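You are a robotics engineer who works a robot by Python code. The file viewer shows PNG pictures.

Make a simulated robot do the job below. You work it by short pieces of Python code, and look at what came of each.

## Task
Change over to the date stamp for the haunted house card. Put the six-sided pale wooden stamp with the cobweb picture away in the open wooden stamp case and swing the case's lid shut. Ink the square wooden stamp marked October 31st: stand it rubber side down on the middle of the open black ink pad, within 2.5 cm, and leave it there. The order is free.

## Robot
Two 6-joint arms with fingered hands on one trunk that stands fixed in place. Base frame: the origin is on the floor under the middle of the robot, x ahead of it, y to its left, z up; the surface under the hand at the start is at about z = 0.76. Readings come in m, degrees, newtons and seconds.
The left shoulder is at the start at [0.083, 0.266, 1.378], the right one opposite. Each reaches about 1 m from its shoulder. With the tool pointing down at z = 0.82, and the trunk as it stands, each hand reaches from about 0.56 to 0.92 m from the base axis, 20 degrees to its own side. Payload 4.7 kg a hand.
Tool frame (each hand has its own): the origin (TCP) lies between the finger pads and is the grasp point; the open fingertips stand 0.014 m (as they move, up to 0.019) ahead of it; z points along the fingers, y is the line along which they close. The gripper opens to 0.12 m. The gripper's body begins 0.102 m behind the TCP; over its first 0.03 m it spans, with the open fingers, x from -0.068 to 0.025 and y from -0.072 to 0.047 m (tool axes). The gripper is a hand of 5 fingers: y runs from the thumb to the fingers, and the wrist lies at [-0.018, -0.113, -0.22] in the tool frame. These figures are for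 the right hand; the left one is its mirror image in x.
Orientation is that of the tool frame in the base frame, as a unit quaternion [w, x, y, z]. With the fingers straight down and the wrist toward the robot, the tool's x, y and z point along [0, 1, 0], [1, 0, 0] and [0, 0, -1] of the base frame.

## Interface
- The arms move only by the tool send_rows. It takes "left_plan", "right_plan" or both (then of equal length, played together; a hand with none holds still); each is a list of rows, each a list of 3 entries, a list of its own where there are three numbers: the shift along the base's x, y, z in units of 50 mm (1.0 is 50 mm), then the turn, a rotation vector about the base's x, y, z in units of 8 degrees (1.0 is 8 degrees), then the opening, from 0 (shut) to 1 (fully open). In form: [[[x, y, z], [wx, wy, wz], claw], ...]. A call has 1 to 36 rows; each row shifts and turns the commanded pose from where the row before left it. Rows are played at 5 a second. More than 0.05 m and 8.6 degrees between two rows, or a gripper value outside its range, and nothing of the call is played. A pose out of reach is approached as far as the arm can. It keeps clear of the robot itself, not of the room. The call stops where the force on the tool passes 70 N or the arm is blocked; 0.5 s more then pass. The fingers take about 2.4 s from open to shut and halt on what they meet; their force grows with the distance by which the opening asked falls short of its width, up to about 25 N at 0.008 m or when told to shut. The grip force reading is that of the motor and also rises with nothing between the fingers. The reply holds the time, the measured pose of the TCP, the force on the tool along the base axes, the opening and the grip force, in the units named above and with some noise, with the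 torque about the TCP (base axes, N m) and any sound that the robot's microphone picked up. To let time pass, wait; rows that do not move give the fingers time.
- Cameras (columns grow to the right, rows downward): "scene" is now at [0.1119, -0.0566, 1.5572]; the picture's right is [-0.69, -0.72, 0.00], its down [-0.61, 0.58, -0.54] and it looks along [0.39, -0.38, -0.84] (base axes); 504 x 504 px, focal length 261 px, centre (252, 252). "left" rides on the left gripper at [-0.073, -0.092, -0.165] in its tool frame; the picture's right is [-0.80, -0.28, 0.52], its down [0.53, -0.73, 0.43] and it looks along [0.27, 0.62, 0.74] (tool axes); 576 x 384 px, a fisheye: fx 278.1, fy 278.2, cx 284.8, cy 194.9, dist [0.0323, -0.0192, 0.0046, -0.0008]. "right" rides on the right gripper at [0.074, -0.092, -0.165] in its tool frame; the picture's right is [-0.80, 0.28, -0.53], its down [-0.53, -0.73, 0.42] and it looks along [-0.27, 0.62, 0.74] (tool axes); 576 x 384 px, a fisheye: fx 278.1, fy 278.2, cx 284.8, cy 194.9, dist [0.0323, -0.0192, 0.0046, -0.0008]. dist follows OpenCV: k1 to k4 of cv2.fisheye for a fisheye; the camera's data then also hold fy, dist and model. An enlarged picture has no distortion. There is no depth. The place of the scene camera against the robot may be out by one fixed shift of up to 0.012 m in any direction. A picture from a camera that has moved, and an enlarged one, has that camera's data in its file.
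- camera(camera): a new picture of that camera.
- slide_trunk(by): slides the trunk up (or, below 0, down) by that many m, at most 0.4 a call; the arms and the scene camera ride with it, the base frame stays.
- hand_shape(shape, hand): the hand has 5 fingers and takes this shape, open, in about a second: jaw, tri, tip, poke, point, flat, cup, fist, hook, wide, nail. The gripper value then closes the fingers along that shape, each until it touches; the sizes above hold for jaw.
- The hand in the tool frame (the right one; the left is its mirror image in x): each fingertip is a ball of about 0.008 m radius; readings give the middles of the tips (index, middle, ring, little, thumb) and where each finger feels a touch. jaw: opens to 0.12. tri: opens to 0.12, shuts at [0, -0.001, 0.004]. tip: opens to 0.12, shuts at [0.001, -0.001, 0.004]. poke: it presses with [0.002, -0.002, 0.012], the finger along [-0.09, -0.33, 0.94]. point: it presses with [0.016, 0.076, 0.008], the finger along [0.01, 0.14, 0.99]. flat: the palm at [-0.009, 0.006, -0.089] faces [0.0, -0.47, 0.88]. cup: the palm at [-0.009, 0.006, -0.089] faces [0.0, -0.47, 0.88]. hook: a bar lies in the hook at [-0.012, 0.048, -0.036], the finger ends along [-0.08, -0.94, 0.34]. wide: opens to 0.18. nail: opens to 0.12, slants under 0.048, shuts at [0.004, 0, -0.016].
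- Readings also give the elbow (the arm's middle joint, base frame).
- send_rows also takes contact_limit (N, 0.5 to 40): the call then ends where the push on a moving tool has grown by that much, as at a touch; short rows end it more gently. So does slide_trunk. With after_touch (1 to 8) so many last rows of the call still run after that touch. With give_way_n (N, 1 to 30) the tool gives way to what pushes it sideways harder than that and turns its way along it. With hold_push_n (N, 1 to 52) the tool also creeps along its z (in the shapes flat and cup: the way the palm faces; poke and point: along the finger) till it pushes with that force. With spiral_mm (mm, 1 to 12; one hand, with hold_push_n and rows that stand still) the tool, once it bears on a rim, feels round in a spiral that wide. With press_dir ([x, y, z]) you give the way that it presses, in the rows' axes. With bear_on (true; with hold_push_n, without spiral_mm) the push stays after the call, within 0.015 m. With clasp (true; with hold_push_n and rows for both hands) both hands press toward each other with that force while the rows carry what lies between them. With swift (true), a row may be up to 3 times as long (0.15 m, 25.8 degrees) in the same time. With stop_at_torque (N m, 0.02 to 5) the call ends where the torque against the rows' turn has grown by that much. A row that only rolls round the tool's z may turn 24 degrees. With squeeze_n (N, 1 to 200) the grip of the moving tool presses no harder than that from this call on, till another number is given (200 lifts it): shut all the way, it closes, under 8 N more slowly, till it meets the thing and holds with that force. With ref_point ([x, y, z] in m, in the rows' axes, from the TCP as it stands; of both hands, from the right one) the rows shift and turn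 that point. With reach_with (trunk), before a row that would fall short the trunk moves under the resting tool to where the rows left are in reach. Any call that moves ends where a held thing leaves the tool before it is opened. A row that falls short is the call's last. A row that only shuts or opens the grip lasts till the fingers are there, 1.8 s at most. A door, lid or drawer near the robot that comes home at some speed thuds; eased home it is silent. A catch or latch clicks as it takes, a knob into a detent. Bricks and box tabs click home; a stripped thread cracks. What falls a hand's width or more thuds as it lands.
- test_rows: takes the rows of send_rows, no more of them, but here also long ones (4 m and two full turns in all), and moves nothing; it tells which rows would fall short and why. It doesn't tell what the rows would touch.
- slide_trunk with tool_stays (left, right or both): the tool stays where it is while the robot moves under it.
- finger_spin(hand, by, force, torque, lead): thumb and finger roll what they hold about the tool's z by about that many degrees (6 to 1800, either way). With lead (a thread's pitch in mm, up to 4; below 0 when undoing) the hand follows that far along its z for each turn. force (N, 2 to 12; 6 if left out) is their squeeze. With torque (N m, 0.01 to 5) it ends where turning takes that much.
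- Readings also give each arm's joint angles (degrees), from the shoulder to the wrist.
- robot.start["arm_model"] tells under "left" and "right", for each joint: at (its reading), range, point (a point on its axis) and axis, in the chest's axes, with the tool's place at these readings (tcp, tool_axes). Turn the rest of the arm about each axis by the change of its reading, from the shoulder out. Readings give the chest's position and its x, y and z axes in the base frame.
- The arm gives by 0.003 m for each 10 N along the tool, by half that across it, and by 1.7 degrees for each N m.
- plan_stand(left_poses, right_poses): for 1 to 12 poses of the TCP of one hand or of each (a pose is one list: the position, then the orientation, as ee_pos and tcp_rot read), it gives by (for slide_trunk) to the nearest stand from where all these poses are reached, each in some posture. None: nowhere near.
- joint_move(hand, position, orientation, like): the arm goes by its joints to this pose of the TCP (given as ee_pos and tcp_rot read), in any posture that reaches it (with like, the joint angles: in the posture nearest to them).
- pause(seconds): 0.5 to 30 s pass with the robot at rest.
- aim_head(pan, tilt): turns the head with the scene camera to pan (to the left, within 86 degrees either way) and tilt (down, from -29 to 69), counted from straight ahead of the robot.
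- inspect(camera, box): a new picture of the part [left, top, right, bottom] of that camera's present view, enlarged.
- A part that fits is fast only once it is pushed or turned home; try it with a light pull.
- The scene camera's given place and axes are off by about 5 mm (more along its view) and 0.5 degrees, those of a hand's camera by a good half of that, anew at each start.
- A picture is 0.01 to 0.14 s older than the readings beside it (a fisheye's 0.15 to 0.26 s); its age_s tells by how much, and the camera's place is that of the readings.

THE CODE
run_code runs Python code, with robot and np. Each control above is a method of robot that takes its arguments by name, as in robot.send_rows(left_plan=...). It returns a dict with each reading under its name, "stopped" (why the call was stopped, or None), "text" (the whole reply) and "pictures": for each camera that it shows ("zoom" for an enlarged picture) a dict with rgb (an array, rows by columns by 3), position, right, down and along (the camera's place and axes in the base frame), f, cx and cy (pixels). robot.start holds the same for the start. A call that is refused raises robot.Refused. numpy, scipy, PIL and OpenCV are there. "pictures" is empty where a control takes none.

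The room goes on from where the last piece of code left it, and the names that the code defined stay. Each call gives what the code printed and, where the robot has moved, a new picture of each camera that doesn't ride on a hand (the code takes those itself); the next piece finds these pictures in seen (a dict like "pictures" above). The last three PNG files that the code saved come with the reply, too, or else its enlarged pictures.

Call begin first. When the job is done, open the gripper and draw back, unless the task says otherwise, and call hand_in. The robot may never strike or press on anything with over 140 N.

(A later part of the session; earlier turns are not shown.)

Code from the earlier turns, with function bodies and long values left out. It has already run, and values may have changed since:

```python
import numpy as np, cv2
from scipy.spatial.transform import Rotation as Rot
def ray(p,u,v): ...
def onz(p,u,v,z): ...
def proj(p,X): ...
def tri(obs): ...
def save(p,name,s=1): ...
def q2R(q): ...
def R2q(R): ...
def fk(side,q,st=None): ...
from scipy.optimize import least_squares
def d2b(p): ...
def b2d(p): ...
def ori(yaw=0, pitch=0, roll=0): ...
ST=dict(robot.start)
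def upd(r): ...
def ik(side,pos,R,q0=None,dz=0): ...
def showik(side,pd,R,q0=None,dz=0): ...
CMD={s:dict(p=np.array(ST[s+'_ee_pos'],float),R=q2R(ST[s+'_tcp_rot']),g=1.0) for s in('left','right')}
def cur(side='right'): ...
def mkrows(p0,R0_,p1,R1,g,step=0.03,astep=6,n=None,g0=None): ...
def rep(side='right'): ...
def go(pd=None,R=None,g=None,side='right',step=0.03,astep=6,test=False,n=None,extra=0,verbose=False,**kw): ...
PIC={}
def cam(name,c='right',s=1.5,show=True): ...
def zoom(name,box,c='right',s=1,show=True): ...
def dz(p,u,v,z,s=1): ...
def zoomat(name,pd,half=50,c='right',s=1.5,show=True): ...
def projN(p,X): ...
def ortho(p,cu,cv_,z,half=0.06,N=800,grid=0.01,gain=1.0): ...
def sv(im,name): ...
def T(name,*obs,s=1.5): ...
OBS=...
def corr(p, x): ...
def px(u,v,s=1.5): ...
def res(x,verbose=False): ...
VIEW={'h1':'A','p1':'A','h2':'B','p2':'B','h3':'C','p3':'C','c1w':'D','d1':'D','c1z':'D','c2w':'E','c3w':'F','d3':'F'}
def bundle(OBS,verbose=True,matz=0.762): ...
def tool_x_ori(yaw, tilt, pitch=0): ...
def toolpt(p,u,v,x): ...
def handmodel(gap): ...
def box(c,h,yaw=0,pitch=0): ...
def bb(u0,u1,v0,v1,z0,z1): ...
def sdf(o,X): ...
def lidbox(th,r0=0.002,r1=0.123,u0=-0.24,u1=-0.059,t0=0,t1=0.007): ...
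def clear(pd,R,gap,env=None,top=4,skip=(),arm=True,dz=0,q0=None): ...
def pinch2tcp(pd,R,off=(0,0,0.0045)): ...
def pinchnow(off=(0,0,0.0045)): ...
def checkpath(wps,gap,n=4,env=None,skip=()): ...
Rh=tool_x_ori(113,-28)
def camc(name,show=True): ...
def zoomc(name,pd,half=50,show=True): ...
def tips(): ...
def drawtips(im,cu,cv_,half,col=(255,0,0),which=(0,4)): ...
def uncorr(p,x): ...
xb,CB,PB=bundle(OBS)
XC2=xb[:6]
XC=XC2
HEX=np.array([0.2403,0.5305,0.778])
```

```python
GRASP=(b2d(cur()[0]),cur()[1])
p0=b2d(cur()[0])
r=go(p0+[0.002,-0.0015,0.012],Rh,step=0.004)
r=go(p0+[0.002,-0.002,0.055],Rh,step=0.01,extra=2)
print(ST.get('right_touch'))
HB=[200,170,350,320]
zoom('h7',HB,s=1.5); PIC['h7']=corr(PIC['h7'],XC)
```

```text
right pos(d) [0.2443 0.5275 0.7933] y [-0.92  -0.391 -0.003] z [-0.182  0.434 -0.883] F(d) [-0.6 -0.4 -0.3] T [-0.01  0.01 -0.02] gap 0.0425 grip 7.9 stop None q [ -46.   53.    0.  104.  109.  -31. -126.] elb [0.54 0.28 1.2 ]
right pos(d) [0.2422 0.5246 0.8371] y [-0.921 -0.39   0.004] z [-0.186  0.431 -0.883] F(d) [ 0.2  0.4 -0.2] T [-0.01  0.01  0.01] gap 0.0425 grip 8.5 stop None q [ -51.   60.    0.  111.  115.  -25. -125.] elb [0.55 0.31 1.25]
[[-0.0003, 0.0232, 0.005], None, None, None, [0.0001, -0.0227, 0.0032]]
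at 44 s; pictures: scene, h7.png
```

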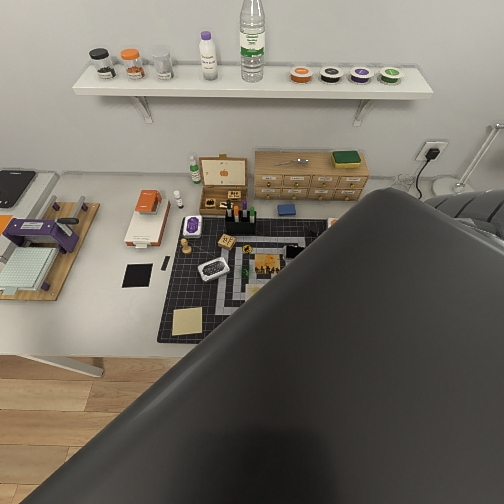

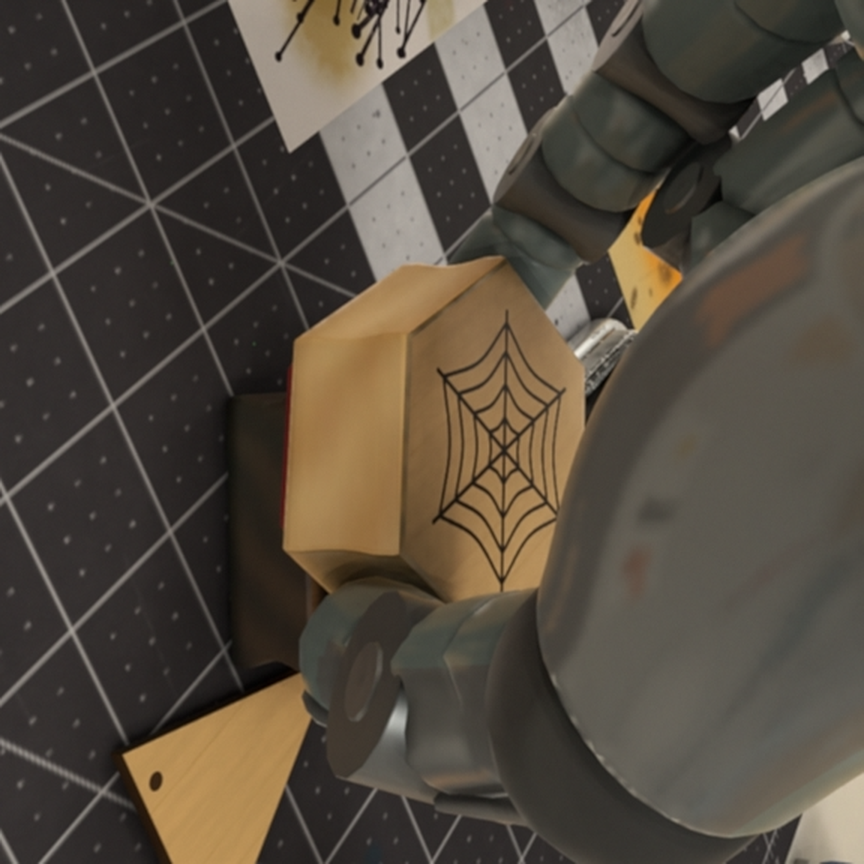

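```python
def hexpose(p,feat,x0=None):
    # feat: list of (radius, angle_deg(in desk frame at grasp), u,v); returns pose of top centre in desk frame
    def f(x):
        Rr=Rot.from_rotvec(x[3:]).as_matrix(); out=[]
        for rad,a,u,v in feat:
            X=x[:3]+Rr@[rad*np.cos(np.radians(a)),rad*np.sin(np.radians(a)),0]
            out+=list(proj(p,d2b(X))-px(u,v))
        return np.array(out)
    s=least_squares(f,x0 if x0 is not None else np.r_[pinchnow()+[0,0,0.007],0,0,0]); print('hex',s.x[:3].round(4),np.degrees(s.x[3:]).round(1),np.abs(s.fun).max().round(1)); return s.x
rs=0.0191
F7=[(0,0,505,450),(rs,-127,508,310),(rs,173,566,389),(rs,-7,433,523),(rs,-67,438,369),(0.0267,-127,504,257),(0.0267,173,585,368)]
x=hexpose(PIC['h7'],F7); print(pinchnow())
Rp=tool_x_ori(63,-28)
PL=np.array([-0.180,0.8945,0.782])
wps=[(pinch2tcp([0.12,0.58,0.91],tool_x_ori(98,-28)),tool_x_ori(98,-28)),(pinch2tcp([-0.06,0.66,0.945],tool_x_ori(72,-28)),tool_x_ori(72,-28)),(pinch2tcp([-0.18,0.87,0.945],Rp),Rp),(pinch2tcp(PL+[0,-0.003,0.075],Rp),Rp)]
checkpath(wps,0.046,n=3)
p0,Ra=cur(); rows=[]
for pd,R in wps:
    rows+=mkrows(p0,Ra,d2b(pd),R,0.0); p0,Ra=d2b(pd),R
rows+=mkrows(p0,Ra,d2b(pinch2tcp(PL,Rp)),Rp,0.0)
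print(len(rows),robot.test_rows(right_plan=rows)['text'])
```

```text
hex [0.2416 0.5278 0.8422] [ 0.1 -0.3 -0.5] 1.5
[0.2413 0.5265 0.8331]
[0.202 0.542 0.863] [(62.2, 'knobR', 't1'), (64.5, 'houseR', 't1')] q [-48.  62.   0. 118.  92. -21. -96.] err 0.000 elb [0.55 0.32 1.25]
[0.161 0.56  0.888] [(89.3, 'houseR', 't1'), (93.8, 'house', 't1')] q [-43.  62.   0. 124.  65. -23. -62.] err 0.000 elb [0.54 0.34 1.24]
[0.12  0.578 0.914] [(120.3, 'houseR', 't1'), (123.7, 'house', 't1')] q [-37.  62.   0. 129.  48. -31. -39.] err 0.000 elb [0.52 0.37 1.22]
[0.06  0.605 0.926] [(118.0, 'pen4', 'i1'), (136.2, 'holder', 'i1')] q [-25.  52.   0. 132.  37. -49. -26.] err 0.000 elb [0.47 0.38 1.13]
[-0.     0.631  0.937] [(79.8, 'pen4', 'i1'), (93.4, 'pen2', 'i1')] q [-12.  41.   0. 132.  28. -67. -22.] err 0.000 elb [0.38 0.39 1.05]
[-0.061  0.658  0.949] [(60.7, 'pen2', 'i1'), (74.5, 'pen4', 'i1')] q [ -1.  29.   0. 129.  18. -80. -20.] err 0.000 elb [0.28 0.4  1.  ]
[-0.101  0.728  0.949] [(41.0, 'pen1', 'i1'), (42.2, 'pen2', 't1')] q [  8.  29.   0. 116.  17. -79. -20.] err 0.000 elb [0.22 0.45 1.01]
[-0.141  0.798  0.949] [(45.9, 'pen1', 't1'), (59.0, 'pen3', 't1')] q [ 17.  29.   0. 102.  16. -75. -21.] err 0.000 elb [0.17 0.49 1.03]
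[-0.181  0.868  0.949] [(65.8, 'lid', 'i1'), (66.7, 'shelf', 'p2')] q [ 27.  28.   0.  85.  14. -69. -22.] err 0.000 elb [0.11 0.53 1.06]
[-0.181  0.875  0.92 ] [(51.5, 'lid', 'i1'), (67.7, 'tab', 'i1')] q [ 27.  27.   0.  81.  14. -64. -23.] err 0.000 elb [0.11 0.52 1.05]
[-0.181  0.882  0.89 ] [(38.6, 'lid', 'i1'), (58.8, 'tab', 'l2')] q [ 27.  26.   0.  76.  13. -59. -24.] err 0.000 elb [0.1  0.52 1.05]
[-0.181  0.89   0.861] [(25.6, 'lid', 'i1'), (42.8, 'tab', 'l2')] q [ 27.  25.   0.  70.  13. -54. -26.] err 0.000 elb [0.1  0.52 1.05]
29 every row is in reach
right fingertips at the last pose, as now bent (base frame): [[0.793, -0.488, 0.782], [0.754, -0.473, 0.853], [0.757, -0.487, 0.869], [0.758, -0.497, 0.881], [0.737, -0.506, 0.783]]
at 44 s; pictures: scene
```

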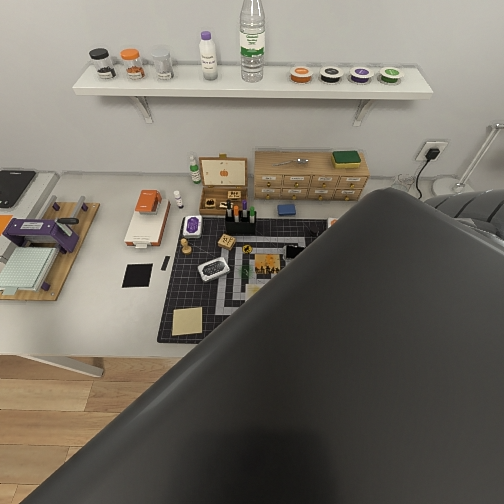

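```python
for pd,R in wps:
    r=go(pd,R,step=0.02,astep=4)
    if r['stopped']: break
r=go(extra=2)
print(ST.get('right_touch'),pinchnow())
camc('k1')
zoom('k1z',HB,s=1.5); PIC['k1z']=corr(PIC['k1z'],XC)
zoomat('k1s',[-0.16,0.87,0.84],half=42,c='scene')
```

```text
right pos(d) [0.1216 0.5781 0.9152] y [-0.99  -0.138 -0.   ] z [-0.065  0.467 -0.882] F(d) [ 0.3 -0.6 -0.7] T [ 0.    0.01 -0.03] gap 0.0425 grip 7.4 stop None q [-38.  63.   0. 129.  46. -30. -37.] elb [0.53 0.37 1.23]
right pos(d) [-0.0619  0.6575  0.949 ] y [-0.952  0.306  0.001] z [ 0.141  0.442 -0.886] F(d) [-1.  -0.6 -1.2] T [ 0.    0.03 -0.02] gap 0.0425 grip 7.3 stop None q [ -1.  30.   0. 129.  18. -80. -20.] elb [0.28 0.4  1.  ]
right pos(d) [-0.1814  0.8703  0.9474] y [-0.892  0.452  0.001] z [ 0.212  0.421 -0.882] F(d) [0.1 0.5 0. ] T [-0.01  0.01 -0.01] gap 0.0425 grip 7.7 stop None q [ 27.  28.   0.  87.  14. -69. -22.] elb [0.11 0.53 1.05]
right pos(d) [-0.181   0.8908  0.8592] y [-0.891  0.455 -0.004] z [ 0.217  0.418 -0.882] F(d) [-0.1 -0.1 -0.3] T [-0.02 -0.02  0.02] gap 0.0425 grip 7.8 stop None q [ 26.  25.   0.  72.  13. -55. -25.] elb [0.1  0.51 1.05]
right pos(d) [-0.181   0.8903  0.8593] y [-0.89   0.455 -0.001] z [ 0.215  0.419 -0.882] F(d) [ 0.6 -0.   0.2] T [ 0.01  0.02 -0.04] gap 0.0425 grip 7.4 stop None q [ 26.  25.   0.  72.  13. -55. -25.] elb [0.1  0.51 1.04]
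[[0.0005, 0.0234, 0.0047], None, None, None, [-0.0008, -0.0227, 0.003]] [-0.1801  0.8921  0.8553]
at 55 s; pictures: scene, k1.png, k1z.png, k1s.png
```

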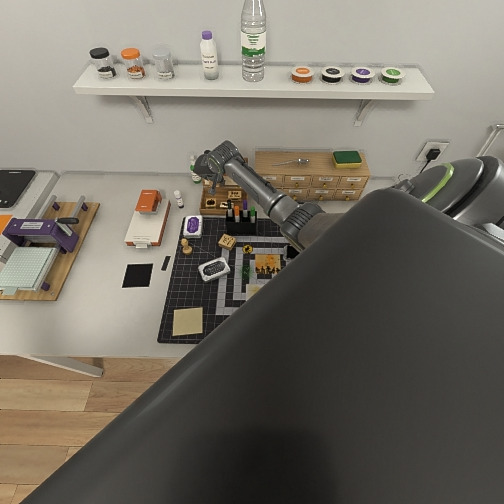

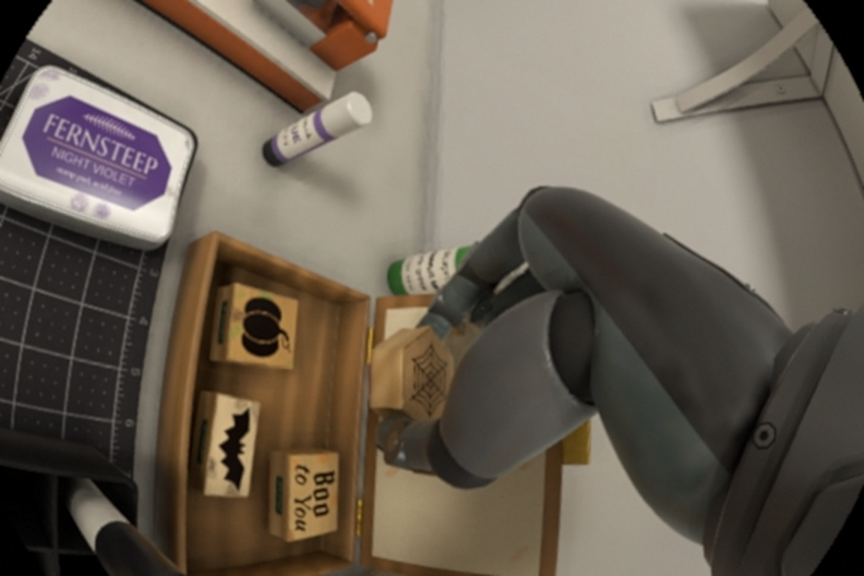

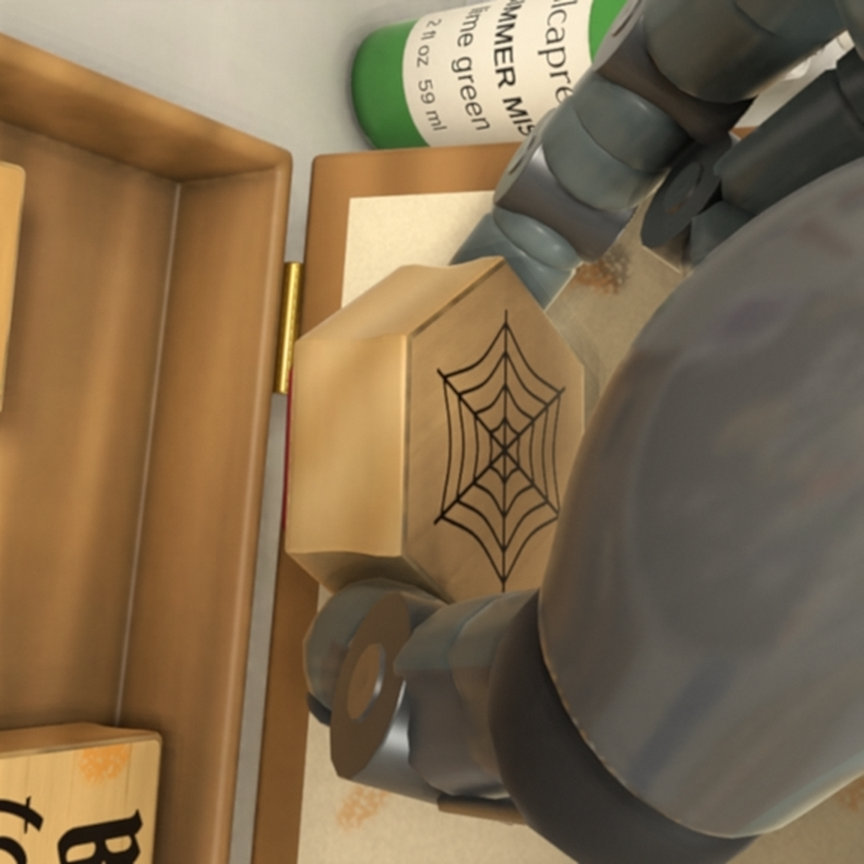

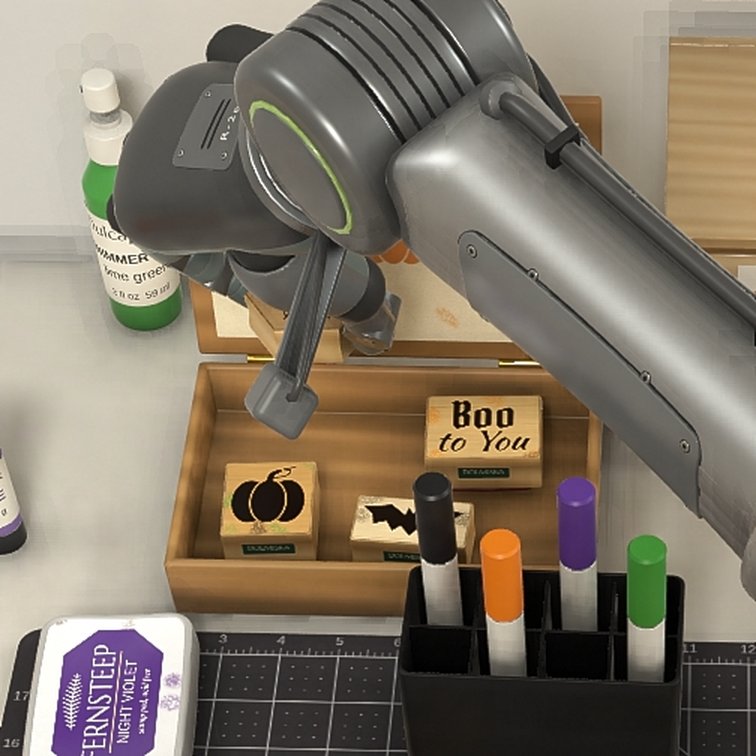

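```python
zoom('k1w',[105,140,325,360],s=1.5); PIC['k1w']=corr(PIC['k1w'],XC)
F7b=[(r_,a-50,u,v) for r_,a,u,v in F7]
x=hexpose(PIC['k1z'],F7b); print(pinchnow())
HOFF=x[:3]-pinchnow()
def drawhex(im,c,ang,cu,cv_,half,col=(255,0,0)):
    N=im.shape[0]; P=np.array([[c[0]+0.0267*np.cos(np.radians(ang+60*i)),c[1]+0.0267*np.sin(np.radians(ang+60*i))] for i in range(6)])
    Q=np.c_[(P[:,0]-cu+half)/(2*half)*N,(cv_+half-P[:,1])/(2*half)*N].round().astype(np.int32); cv2.polylines(im,[Q],True,col,1); return im
im=ortho(PIC['k1w'],-0.183,0.885,0.793,0.06,900,0.005)
sv(drawtips(drawhex(im,x,-57,-0.183,0.885,0.06),-0.183,0.885,0.06),'o1.png')
for k in ['pumpBL','pumpBR','booBL','booFL','caseBL','floorBL','caseFL','h1a','paperBL']:
    print(k,((proj(PIC['k1w'],d2b(PB[k]))+0.5)*1.5-0.5).round(0))
```

```text
hex [-0.179   0.8937  0.8662] [-0.4 -0.5 -0.5] 1.5
[-0.1801  0.8921  0.8553]
pumpBL [455. 218.]
pumpBR [441. 359.]
booBL [533. 543.]
booFL [420. 557.]
caseBL [610. 208.]
floorBL [547. 225.]
caseFL [250.  63.]
h1a [611. 271.]
paperBL [645. 232.]
at 55 s; pictures: k1w.png, o1.png
```

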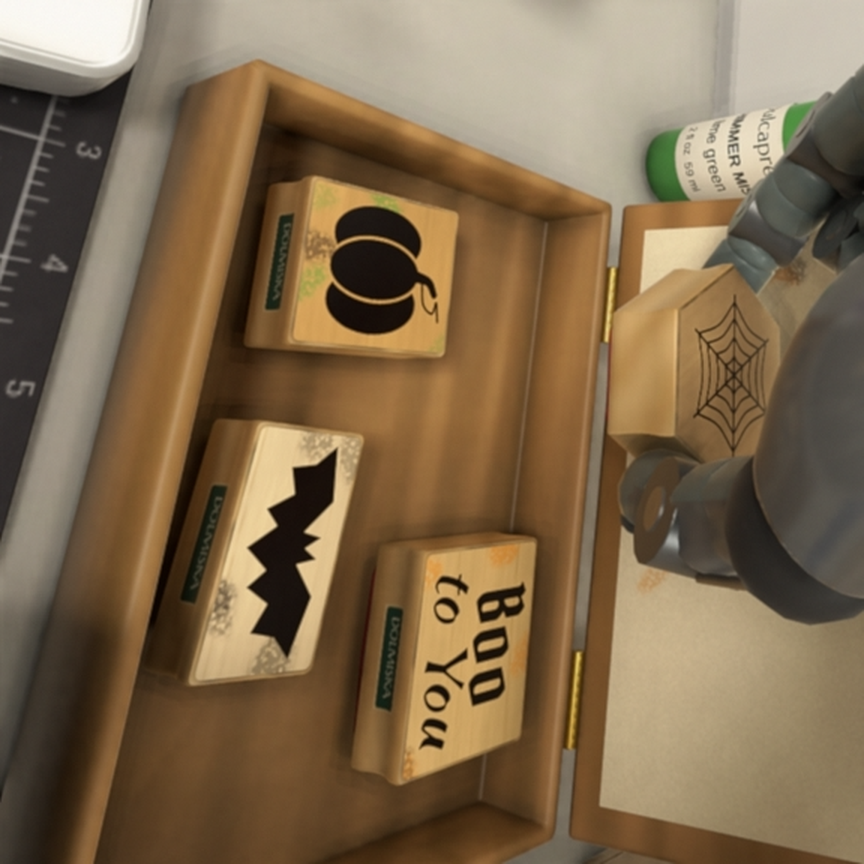

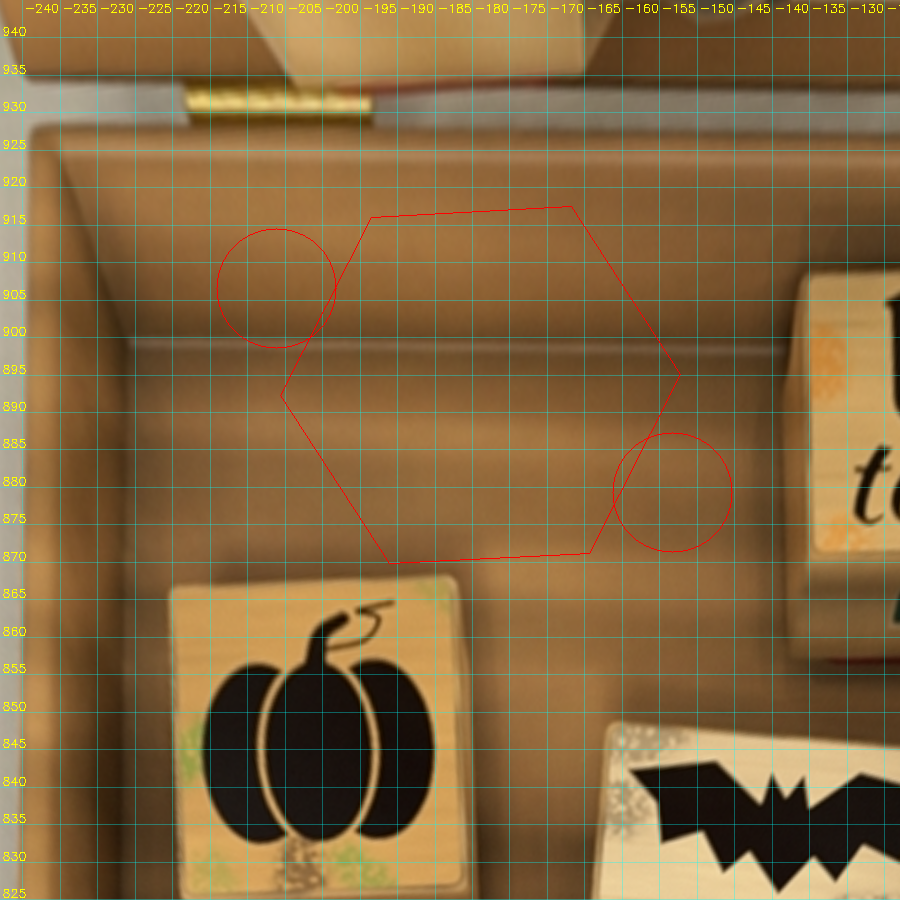

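```python
PL=np.array([-0.180,0.8935,0.782])
r=go(pinch2tcp([PL[0],PL[1],0.815],Rp),Rp,step=0.005,contact_limit=3,extra=2)
print(pinchnow())
zoom('k2w',[140,150,340,350],s=1.5); PIC['k2w']=corr(PIC['k2w'],XC)
im=ortho(PIC['k2w'],-0.183,0.885,0.793,0.06,900,0.005)
sv(drawtips(drawhex(im,pinchnow()+HOFF,-57,-0.183,0.885,0.06),-0.183,0.885,0.06),'o1.png')
zoomat('k2s',[-0.16,0.86,0.82],half=42,c='scene')
```

```text
right pos(d) [-0.1791  0.8913  0.8209] y [-0.89   0.455 -0.001] z [ 0.215  0.419 -0.882] F(d) [-0.3 -0.3 -0.2] T [ 0.03 -0.01  0.01] gap 0.0423 grip 7.8 stop None q [ 26.  24.   0.  66.  12. -49. -26.] elb [0.09 0.51 1.04]
[-0.1782  0.8932  0.8169]
at 57 s; pictures: scene, k2w.png, o1.png, k2s.png
```

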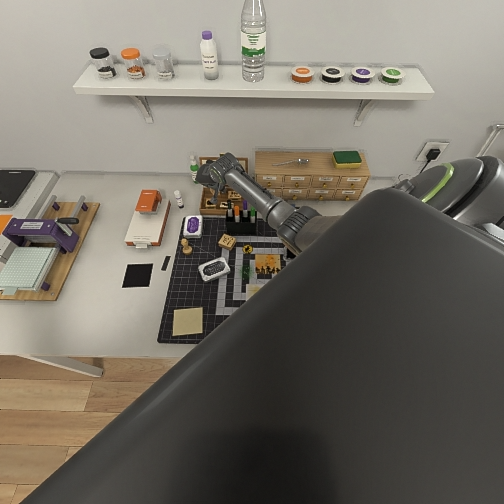

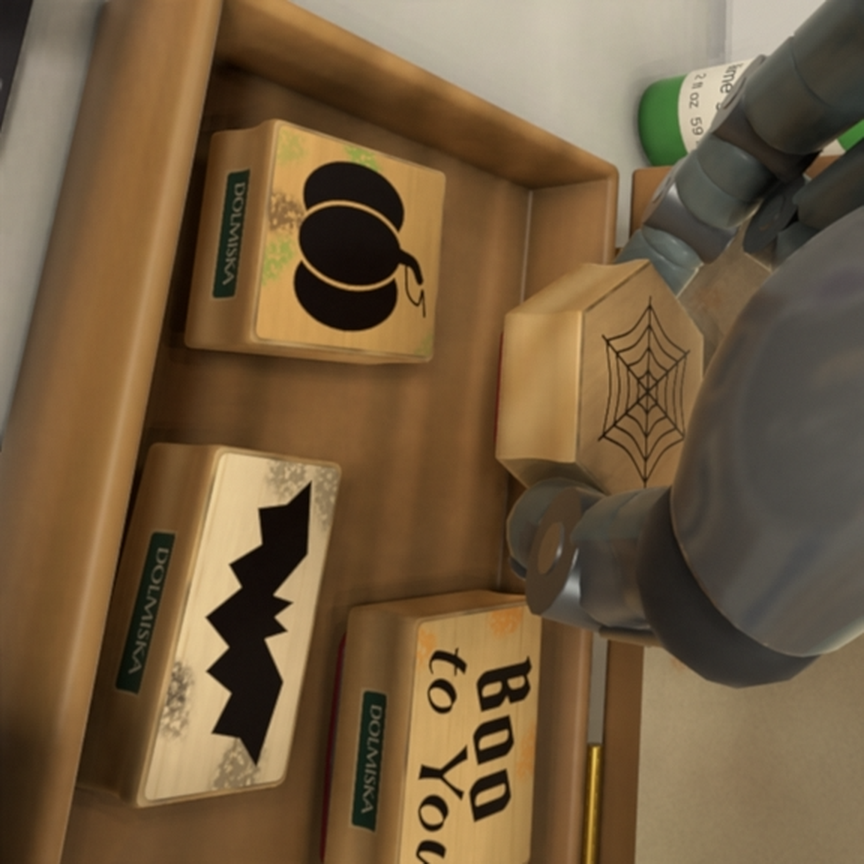

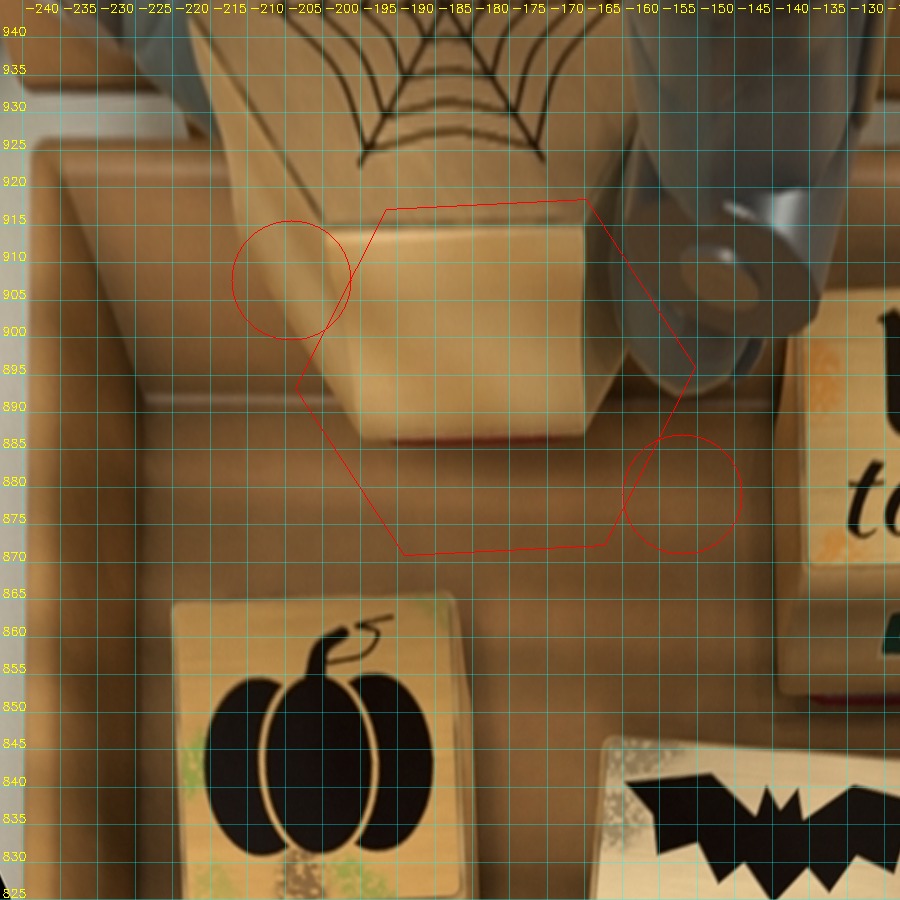

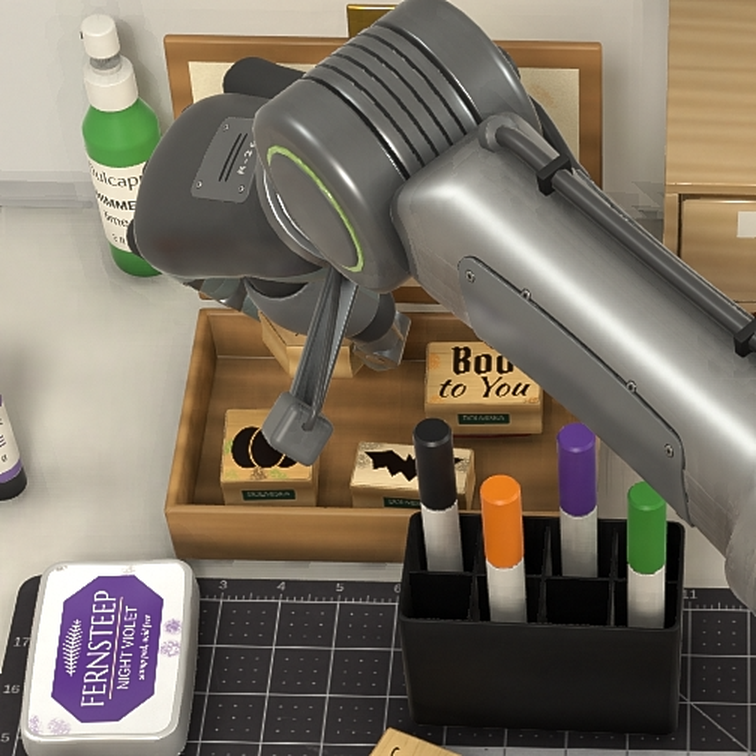

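```python
def rel(dd,n=1,g=None,rv=(0,0,0),extra=0,side='right',verbose=False,**kw):
    if g is None: g=CMD[side]['g']
    rows=[[(d2b(dd)/n/0.05).tolist(),(d2b(rv)/n/8).tolist(),float(g)]]*n+[[[0,0,0],[0,0,0],float(g)]]*extra
    r=upd(robot.send_rows(**{side+'_plan':rows},**kw)); CMD[side]['g']=g
    if verbose: print(r['text'])
    rep(side); return r
r=rel([-0.0015,-0.001,-0.006],n=3,contact_limit=2.5,extra=1); print(pinchnow())
r=rel([0,0,-0.018],n=9,contact_limit=2.5,extra=2); print(pinchnow(),ST.get('right_touch'),ST.get('right_mean force'))
zoom('k3w',[140,150,340,350],s=1.5); PIC['k3w']=corr(PIC['k3w'],XC)
```

```text
right pos(d) [-0.1824  0.8891  0.8142] y [-0.89   0.455 -0.001] z [ 0.215  0.419 -0.882] F(d) [-0.1 -0.8 -1.1] T [-0.01 -0.01  0.  ] gap 0.0423 grip 8.4 stop None q [ 26.  24.   0.  64.  12. -48. -26.] elb [0.09 0.51 1.04]
[-0.1814  0.891   0.8102]
right pos(d) [-0.1813  0.8896  0.7976] y [-0.89   0.455 -0.001] z [ 0.215  0.419 -0.882] F(d) [0.4 0.3 1.9] T [-0.06  0.04  0.02] gap 0.0426 grip 8.1 stop None q [ 27.  23.   0.  61.  12. -44. -27.] elb [0.09 0.5  1.04]
[-0.1804  0.8914  0.7936] [[0.0005, 0.0239, 0.0047], None, None, None, [-0.0006, -0.0223, 0.0031]] [0.11, -0.57, 0.84]
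at 61 s; pictures: scene, k3w.png
```

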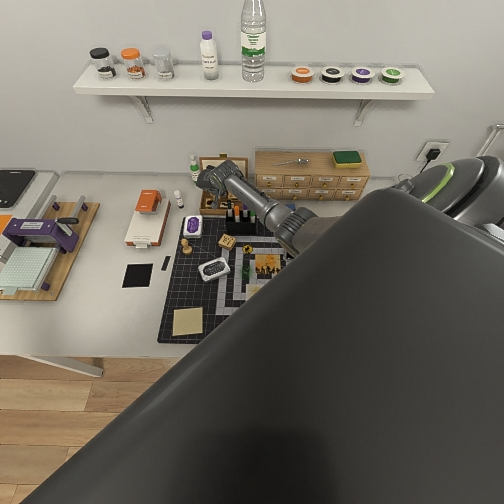

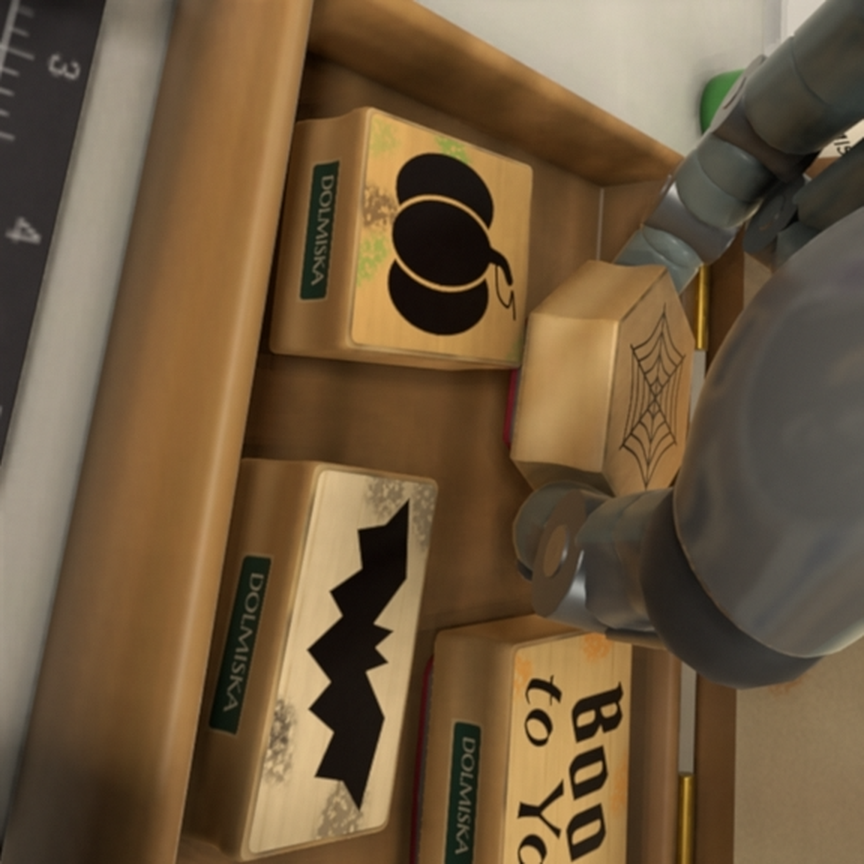

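```python
zoom('k3z',HB,s=1.5); PIC['k3z']=corr(PIC['k3z'],XC)
im=ortho(PIC['k3w'],-0.183,0.885,0.7925,0.06,900,0.005)
sv(drawtips(drawhex(im,pinchnow()+HOFF,-57,-0.183,0.885,0.06),-0.183,0.885,0.06),'o1.png')
zoomat('k3s',[-0.18,0.87,0.80],half=25,c='scene')
```

```text
at 61 s; pictures: k3z.png, o1.png, k3s.png
```

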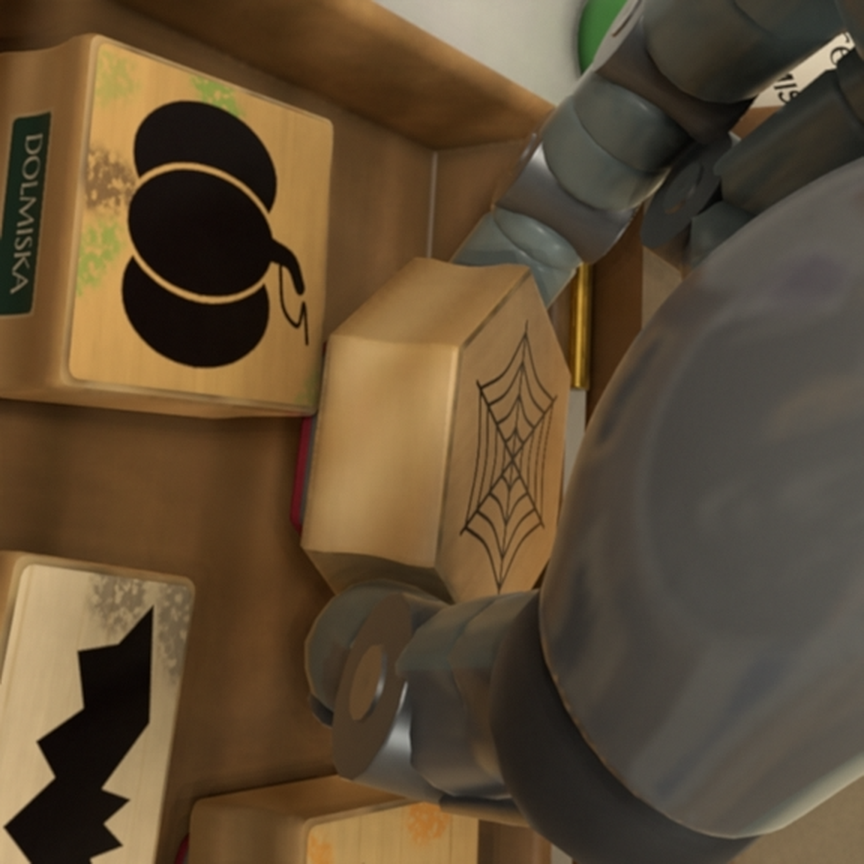

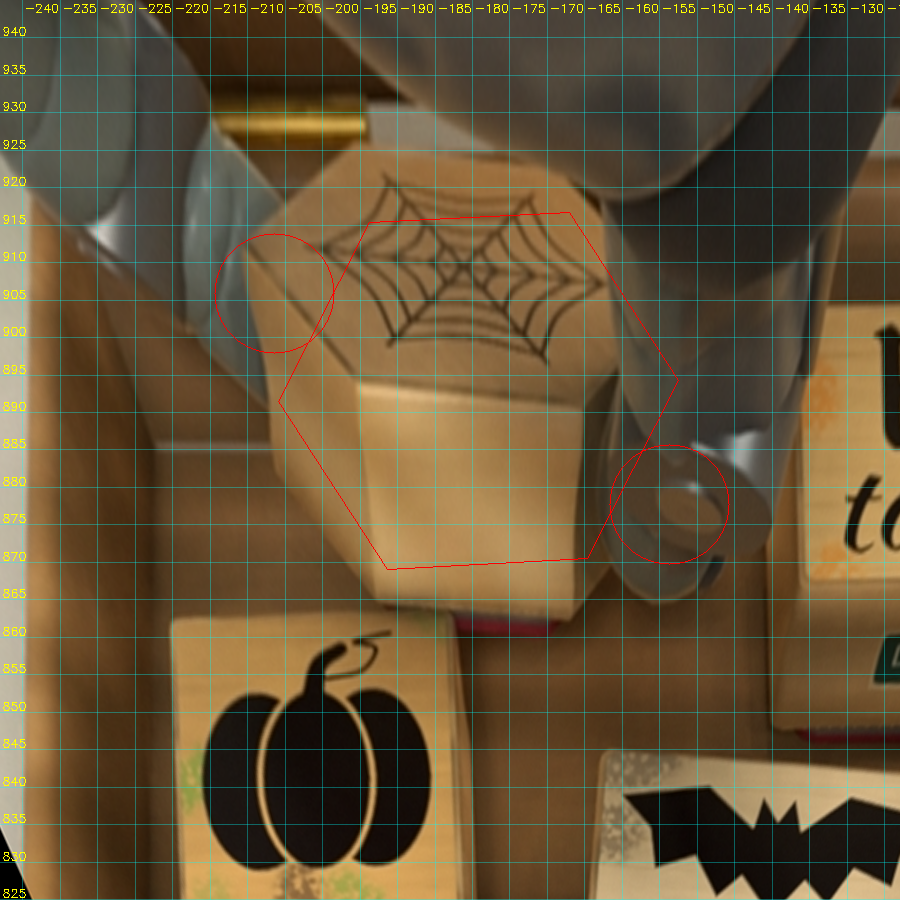

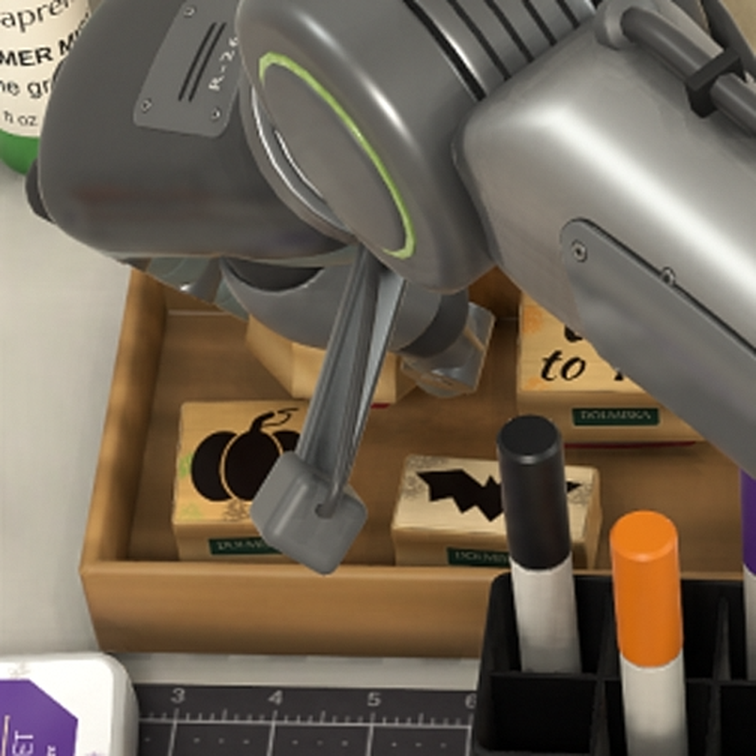

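```python
T('pumpBL',('k1w',459,211),('k2w',446,172),('k3w',533,166))
T('pumpBR',('k1w',444,357),('k2w',433,362),('k3w',522,366))
T('batBL',('k1w',364,433),('k2w',342,463),('k3w',438,480))
T('booFL',('k1w',425,549),('k2w',416,620),('k3w',515,644))
T('floorBL',('k1w',547,222),('k2w',529,190),('k3w',603,186))
T('caseBL',('k1w',611,205),('k2w',619,167))
for n in ['k1w','k2w','k3w']: PIC[n+'r']=uncorr(PIC[n],XC); VIEW[n+'r']='K'+n[1]
for k,o in dict(pumpBL=[(459,211),(446,172),(533,166)],pumpBR=[(444,357),(433,362),(522,366)],batBL=[(364,433),(342,463),(438,480)],booFL=[(425,549),(416,620),(515,644)],floorBL=[(547,222),(529,190),(603,186)],caseBL=[(611,205),(619,167)],paperBL=[(645,230)],paperBR=[(600,807)],booBL=[(537,537),(542,594)],h1a=[(612,267)],h2b=[(571,749)]).items():
    for n,uv in zip(['k1wr','k2wr','k3wr'],o): OBS[k].append((n,*uv))
xb,CB,PB=bundle(OBS)
F3=[(0,0,512,459),(rs,-177,527,321),(rs,123,557,394),(rs,63,544,527),(rs,-57,460,534),(rs,-117,476,381),(rs,3,499,590)]
x3=hexpose(PIC['k3z'],F3,np.r_[pinchnow()+[0,0,0.007],-0.2,-0.1,0]); print(pinchnow())
```

```text
pumpBL [-0.225   0.8755  0.7821] [(-0.0, -1.2), (-0.5, -0.3), (0.6, 1.9)]
pumpBR [-0.184   0.8782  0.781 ] [(0.4, -1.6), (-1.2, -0.4), (0.7, 2.6)]
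batBL [-0.1625  0.8566  0.7816] [(0.3, -0.5), (-0.9, 0.5), (0.5, 0.2)]
booFL [-0.1343  0.8772  0.7847] [(0.0, 0.3), (-0.1, -0.9), (0.1, 0.6)]
floorBL [-0.2382  0.932   0.7594] [(-0.5, -1.5), (0.8, -0.0), (-0.2, 2.0)]
caseBL [-0.2406  0.9319  0.7894] [(-0.2, -0.9), (0.2, 1.1)]
[ 1.1394  0.1169 -0.8507] [-0.213   0.0694 -0.1198]
[[ 0.31  0.04 -0.05  0.    0.02 -0.26]
 [ 0.11 -0.67 -0.26  0.07 -0.02  0.25]
 [ 0.65  0.36  0.23 -0.01  0.05 -0.01]
 [-0.75 -0.3   0.59  0.07 -0.07 -0.04]
 [-0.31 -0.32 -0.39 -0.1  -0.34 -0.08]
 [ 0.17 -0.05 -0.74 -0.03  0.15  0.05]
 [ 0.18  0.02  0.7  -0.04  0.    0.03]
 [-0.87  0.2  -0.38  0.13 -0.02 -0.08]
 [-0.16  0.15 -0.23 -0.03  0.02  0.04]
 [ 0.64  0.51  0.48 -0.08  0.04  0.05]]
webc [0.24   0.5305 0.7848] 0.4
sp1 [0.2592 0.5281 0.7848] 0.4
sp2 [0.2211 0.5328 0.7851] 0.5
mat1 [0.2111 0.4957 0.7603] 0.6
mat2 [0.1859 0.521  0.7606] 0.7
mat3 [0.1359 0.5721 0.7612] 1.2
mat4 [0.1608 0.5466 0.761 ] 0.6
trihole [0.2627 0.5758 0.7638] 0.8
housept [0.2259 0.5811 0.7843] 0.8
red [0.0777 0.6888 0.7612] 0.6
spot [0.1008 0.5848 0.7607] 0.6
padFL [0.0856 0.6017 0.7768] 1.0
padFR [0.1618 0.5946 0.7762] 1.0
padBR [0.1665 0.6438 0.7749] 2.5
padBL [0.09   0.6482 0.7777] 1.7
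paperTL [-0.2308  0.9546  0.9045] 0.8
paperBL [-0.2309  0.9337  0.8022] 1.0
paperBR [-0.0669  0.931   0.8028] 0.8
lidTL [-0.2394  0.9595  0.9131] 0.8
tabL [-0.1615  0.9607  0.9287] 0.4
caseFL [-0.2414  0.8067  0.7902] 0.3
caseBL [-0.2394  0.9282  0.7911] 1.0
caseBR [-0.0587  0.925   0.7924] 0.5
caseFR [-0.0579  0.8065  0.7839] 2.2
floorBL [-0.2357  0.9256  0.7644] 2.5
h1a [-0.2183  0.9304  0.7918] 1.3
h2b [-0.0797  0.9293  0.7925] 3.1
pumpBL [-0.2215  0.8681  0.7886] 1.7
pumpBR [-0.1828  0.8689  0.7897] 4.3
booBL [-0.1355  0.9119  0.7872] 3.0
booFL [-0.1347  0.8722  0.7885] 1.9
batBL [-0.162   0.8498  0.788 ] 2.5
blackpen [-0.1176  0.7555  0.8924] 2.1
orangepen [-0.0899  0.7272  0.8914] 0.2
purplepen [-0.0627  0.7549  0.8901] 1.3
glue [-0.3234  0.8479  0.8394] 1.4
spray [-0.2786  0.9976  0.8904] 2.1
drawerFL [-0.0293  0.8955  0.7625] 1.6
hex [-0.1806  0.9008  0.798 ] [-11.7   5.8   0.7] 4.3
[-0.1804  0.8914  0.7936]
at 61 s; pictures: none, as the robot has not moved
```

```python
r=rel([0,0.001,0.002],n=1); print(pinchnow())
r=rel([0.0005,0.004,0],n=3,contact_limit=2.5,extra=3); print(pinchnow(),ST.get('right_mean force'))
zoom('k4z',HB,s=1.5); PIC['k4z']=corr(PIC['k4z'],XC)
```

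```text
right pos(d) [-0.1821  0.8895  0.7981] y [-0.891  0.455 -0.004] z [ 0.217  0.418 -0.882] F(d) [0.8 0.5 0.4] T [-0.03  0.01  0.  ] gap 0.0426 grip 8.0 stop None q [ 27.  23.   0.  61.  12. -45. -27.] elb [0.09 0.5  1.04]
[-0.1811  0.8914  0.7941]
right pos(d) [-0.1814  0.8945  0.7992] y [-0.89   0.455 -0.001] z [ 0.215  0.419 -0.882] F(d) [-0.1 -0.3  0.1] T [-0.01 -0.02 -0.01] gap 0.0426 grip 7.9 stop None q [ 27.  23.   0.  61.  12. -44. -27.] elb [0.09 0.51 1.04]
[-0.1805  0.8964  0.7952] [-0.01, 0.45, -0.71]
at 63 s; pictures: scene, k4z.png
```

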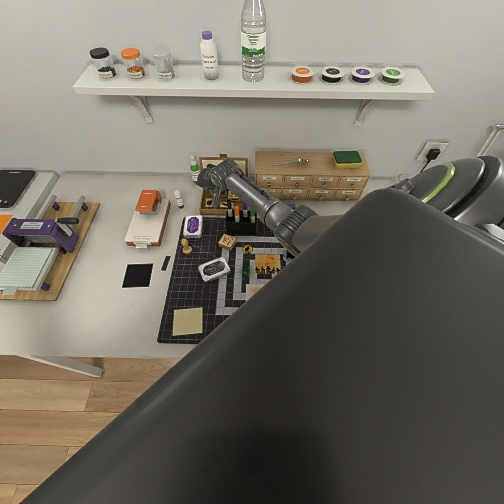

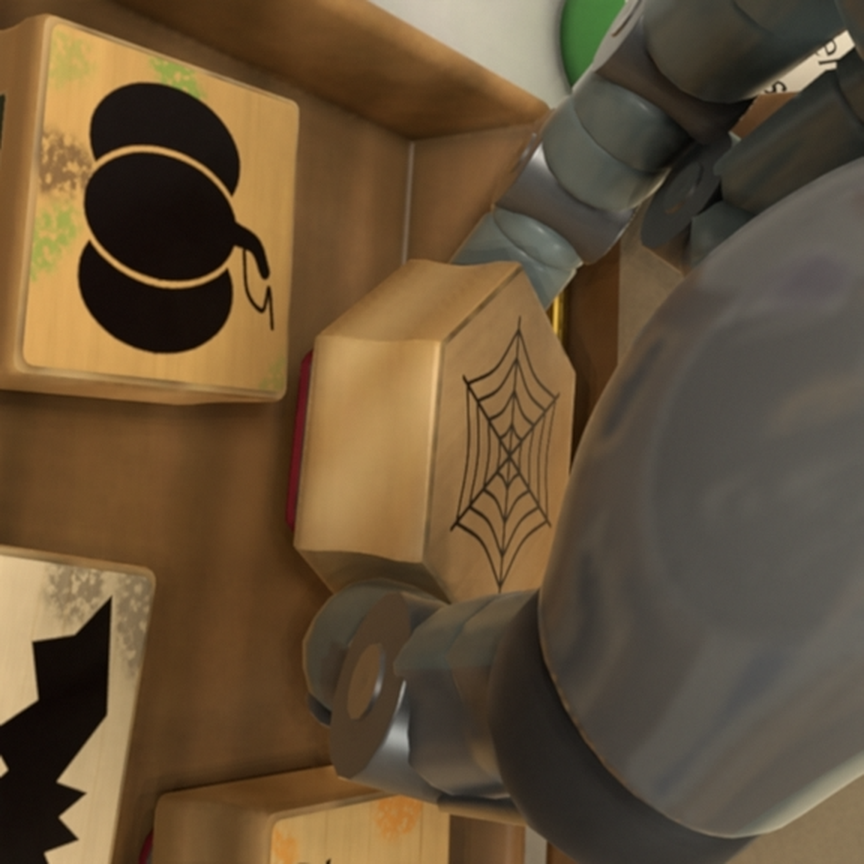

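```python
r=rel([0,0,-0.008],n=5,contact_limit=2,extra=4); print(pinchnow(),ST.get('right_mean force'),ST.get('right_touch'))
zoom('k5z',HB,s=1.5); PIC['k5z']=corr(PIC['k5z'],XC)
```

```text
right pos(d) [-0.1805  0.8949  0.7897] y [-0.89   0.455 -0.001] z [ 0.215  0.419 -0.882] F(d) [-0.2  0.1  0.3] T [ 0.01 -0.03 -0.02] gap 0.0426 grip 7.6 stop None q [ 27.  23.   0.  59.  12. -43. -28.] elb [0.09 0.51 1.04]
[-0.1795  0.8967  0.7857] [-0.05, -0.12, -0.21] [[0.0016, 0.0231, 0.0051], None, None, None, [-0.0012, -0.0227, 0.0028]]
at 65 s; pictures: scene, k5z.png
```

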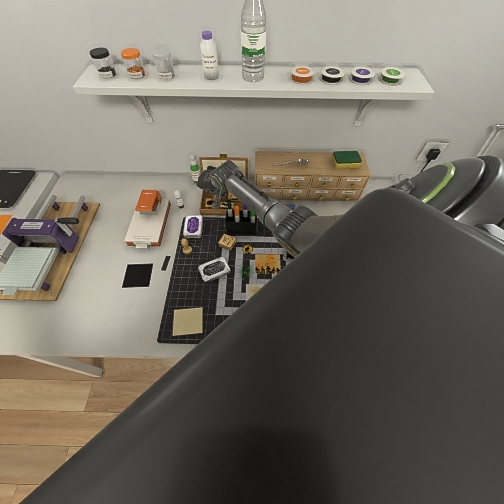

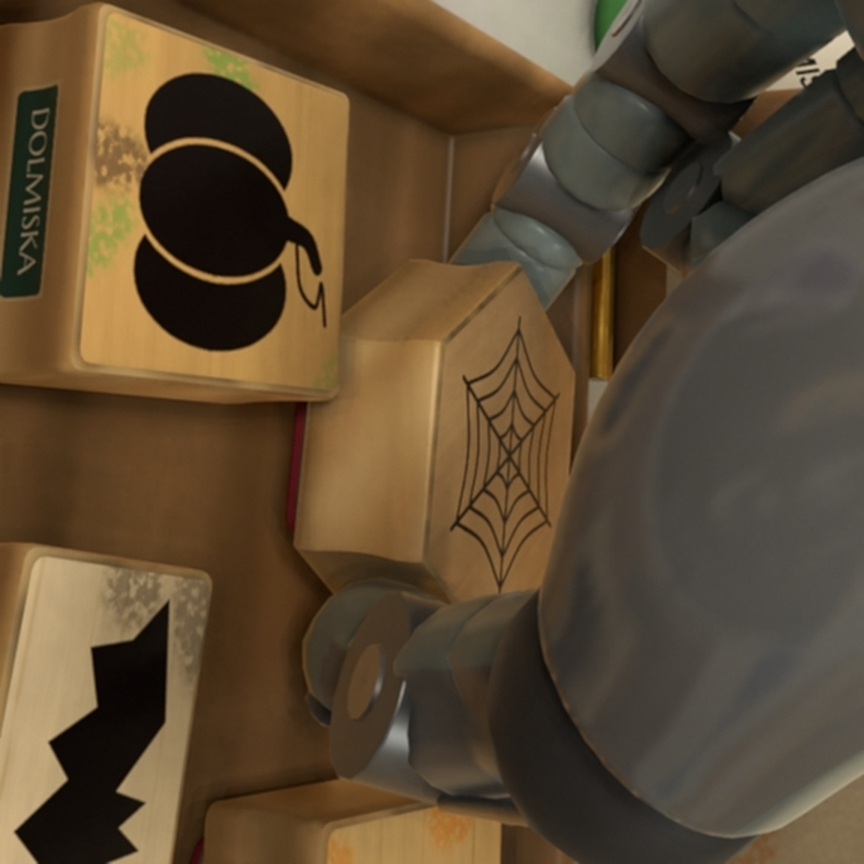

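```python
r=rel([0,0,-0.008],n=8,contact_limit=3,extra=0); print(pinchnow())
r=upd(robot.pause(seconds=0.8)); rep(); print(pinchnow(),ST.get('right_mean force'),ST.get('right_touch'))
zoom('k6z',HB,s=1.5); PIC['k6z']=corr(PIC['k6z'],XC)
```

```text
right pos(d) [-0.1819  0.8943  0.7843] y [-0.892  0.453  0.   ] z [ 0.213  0.419 -0.883] F(d) [ 0.2 -1.9  2. ] T [-0.   -0.01 -0.04] gap 0.0426 grip 7.5 stop None q [ 28.  23.   0.  57.  12. -42. -28.] elb [0.08 0.51 1.04]
[-0.181   0.8962  0.7803]
right pos(d) [-0.1817  0.8945  0.7843] y [-0.892  0.453  0.   ] z [ 0.213  0.419 -0.883] F(d) [ 0.2 -1.9  2.1] T [ 0.02 -0.02 -0.01] gap 0.0426 grip 8.2 stop None q [ 28.  23.   0.  57.  12. -42. -28.] elb [0.08 0.51 1.04]
[-0.1807  0.8964  0.7803] [-0.77, 1.32, 1.83] [[-0.0005, 0.0228, 0.0054], None, None, None, [0.0004, -0.0229, 0.0033]]
at 68 s; pictures: scene, k6z.png
```

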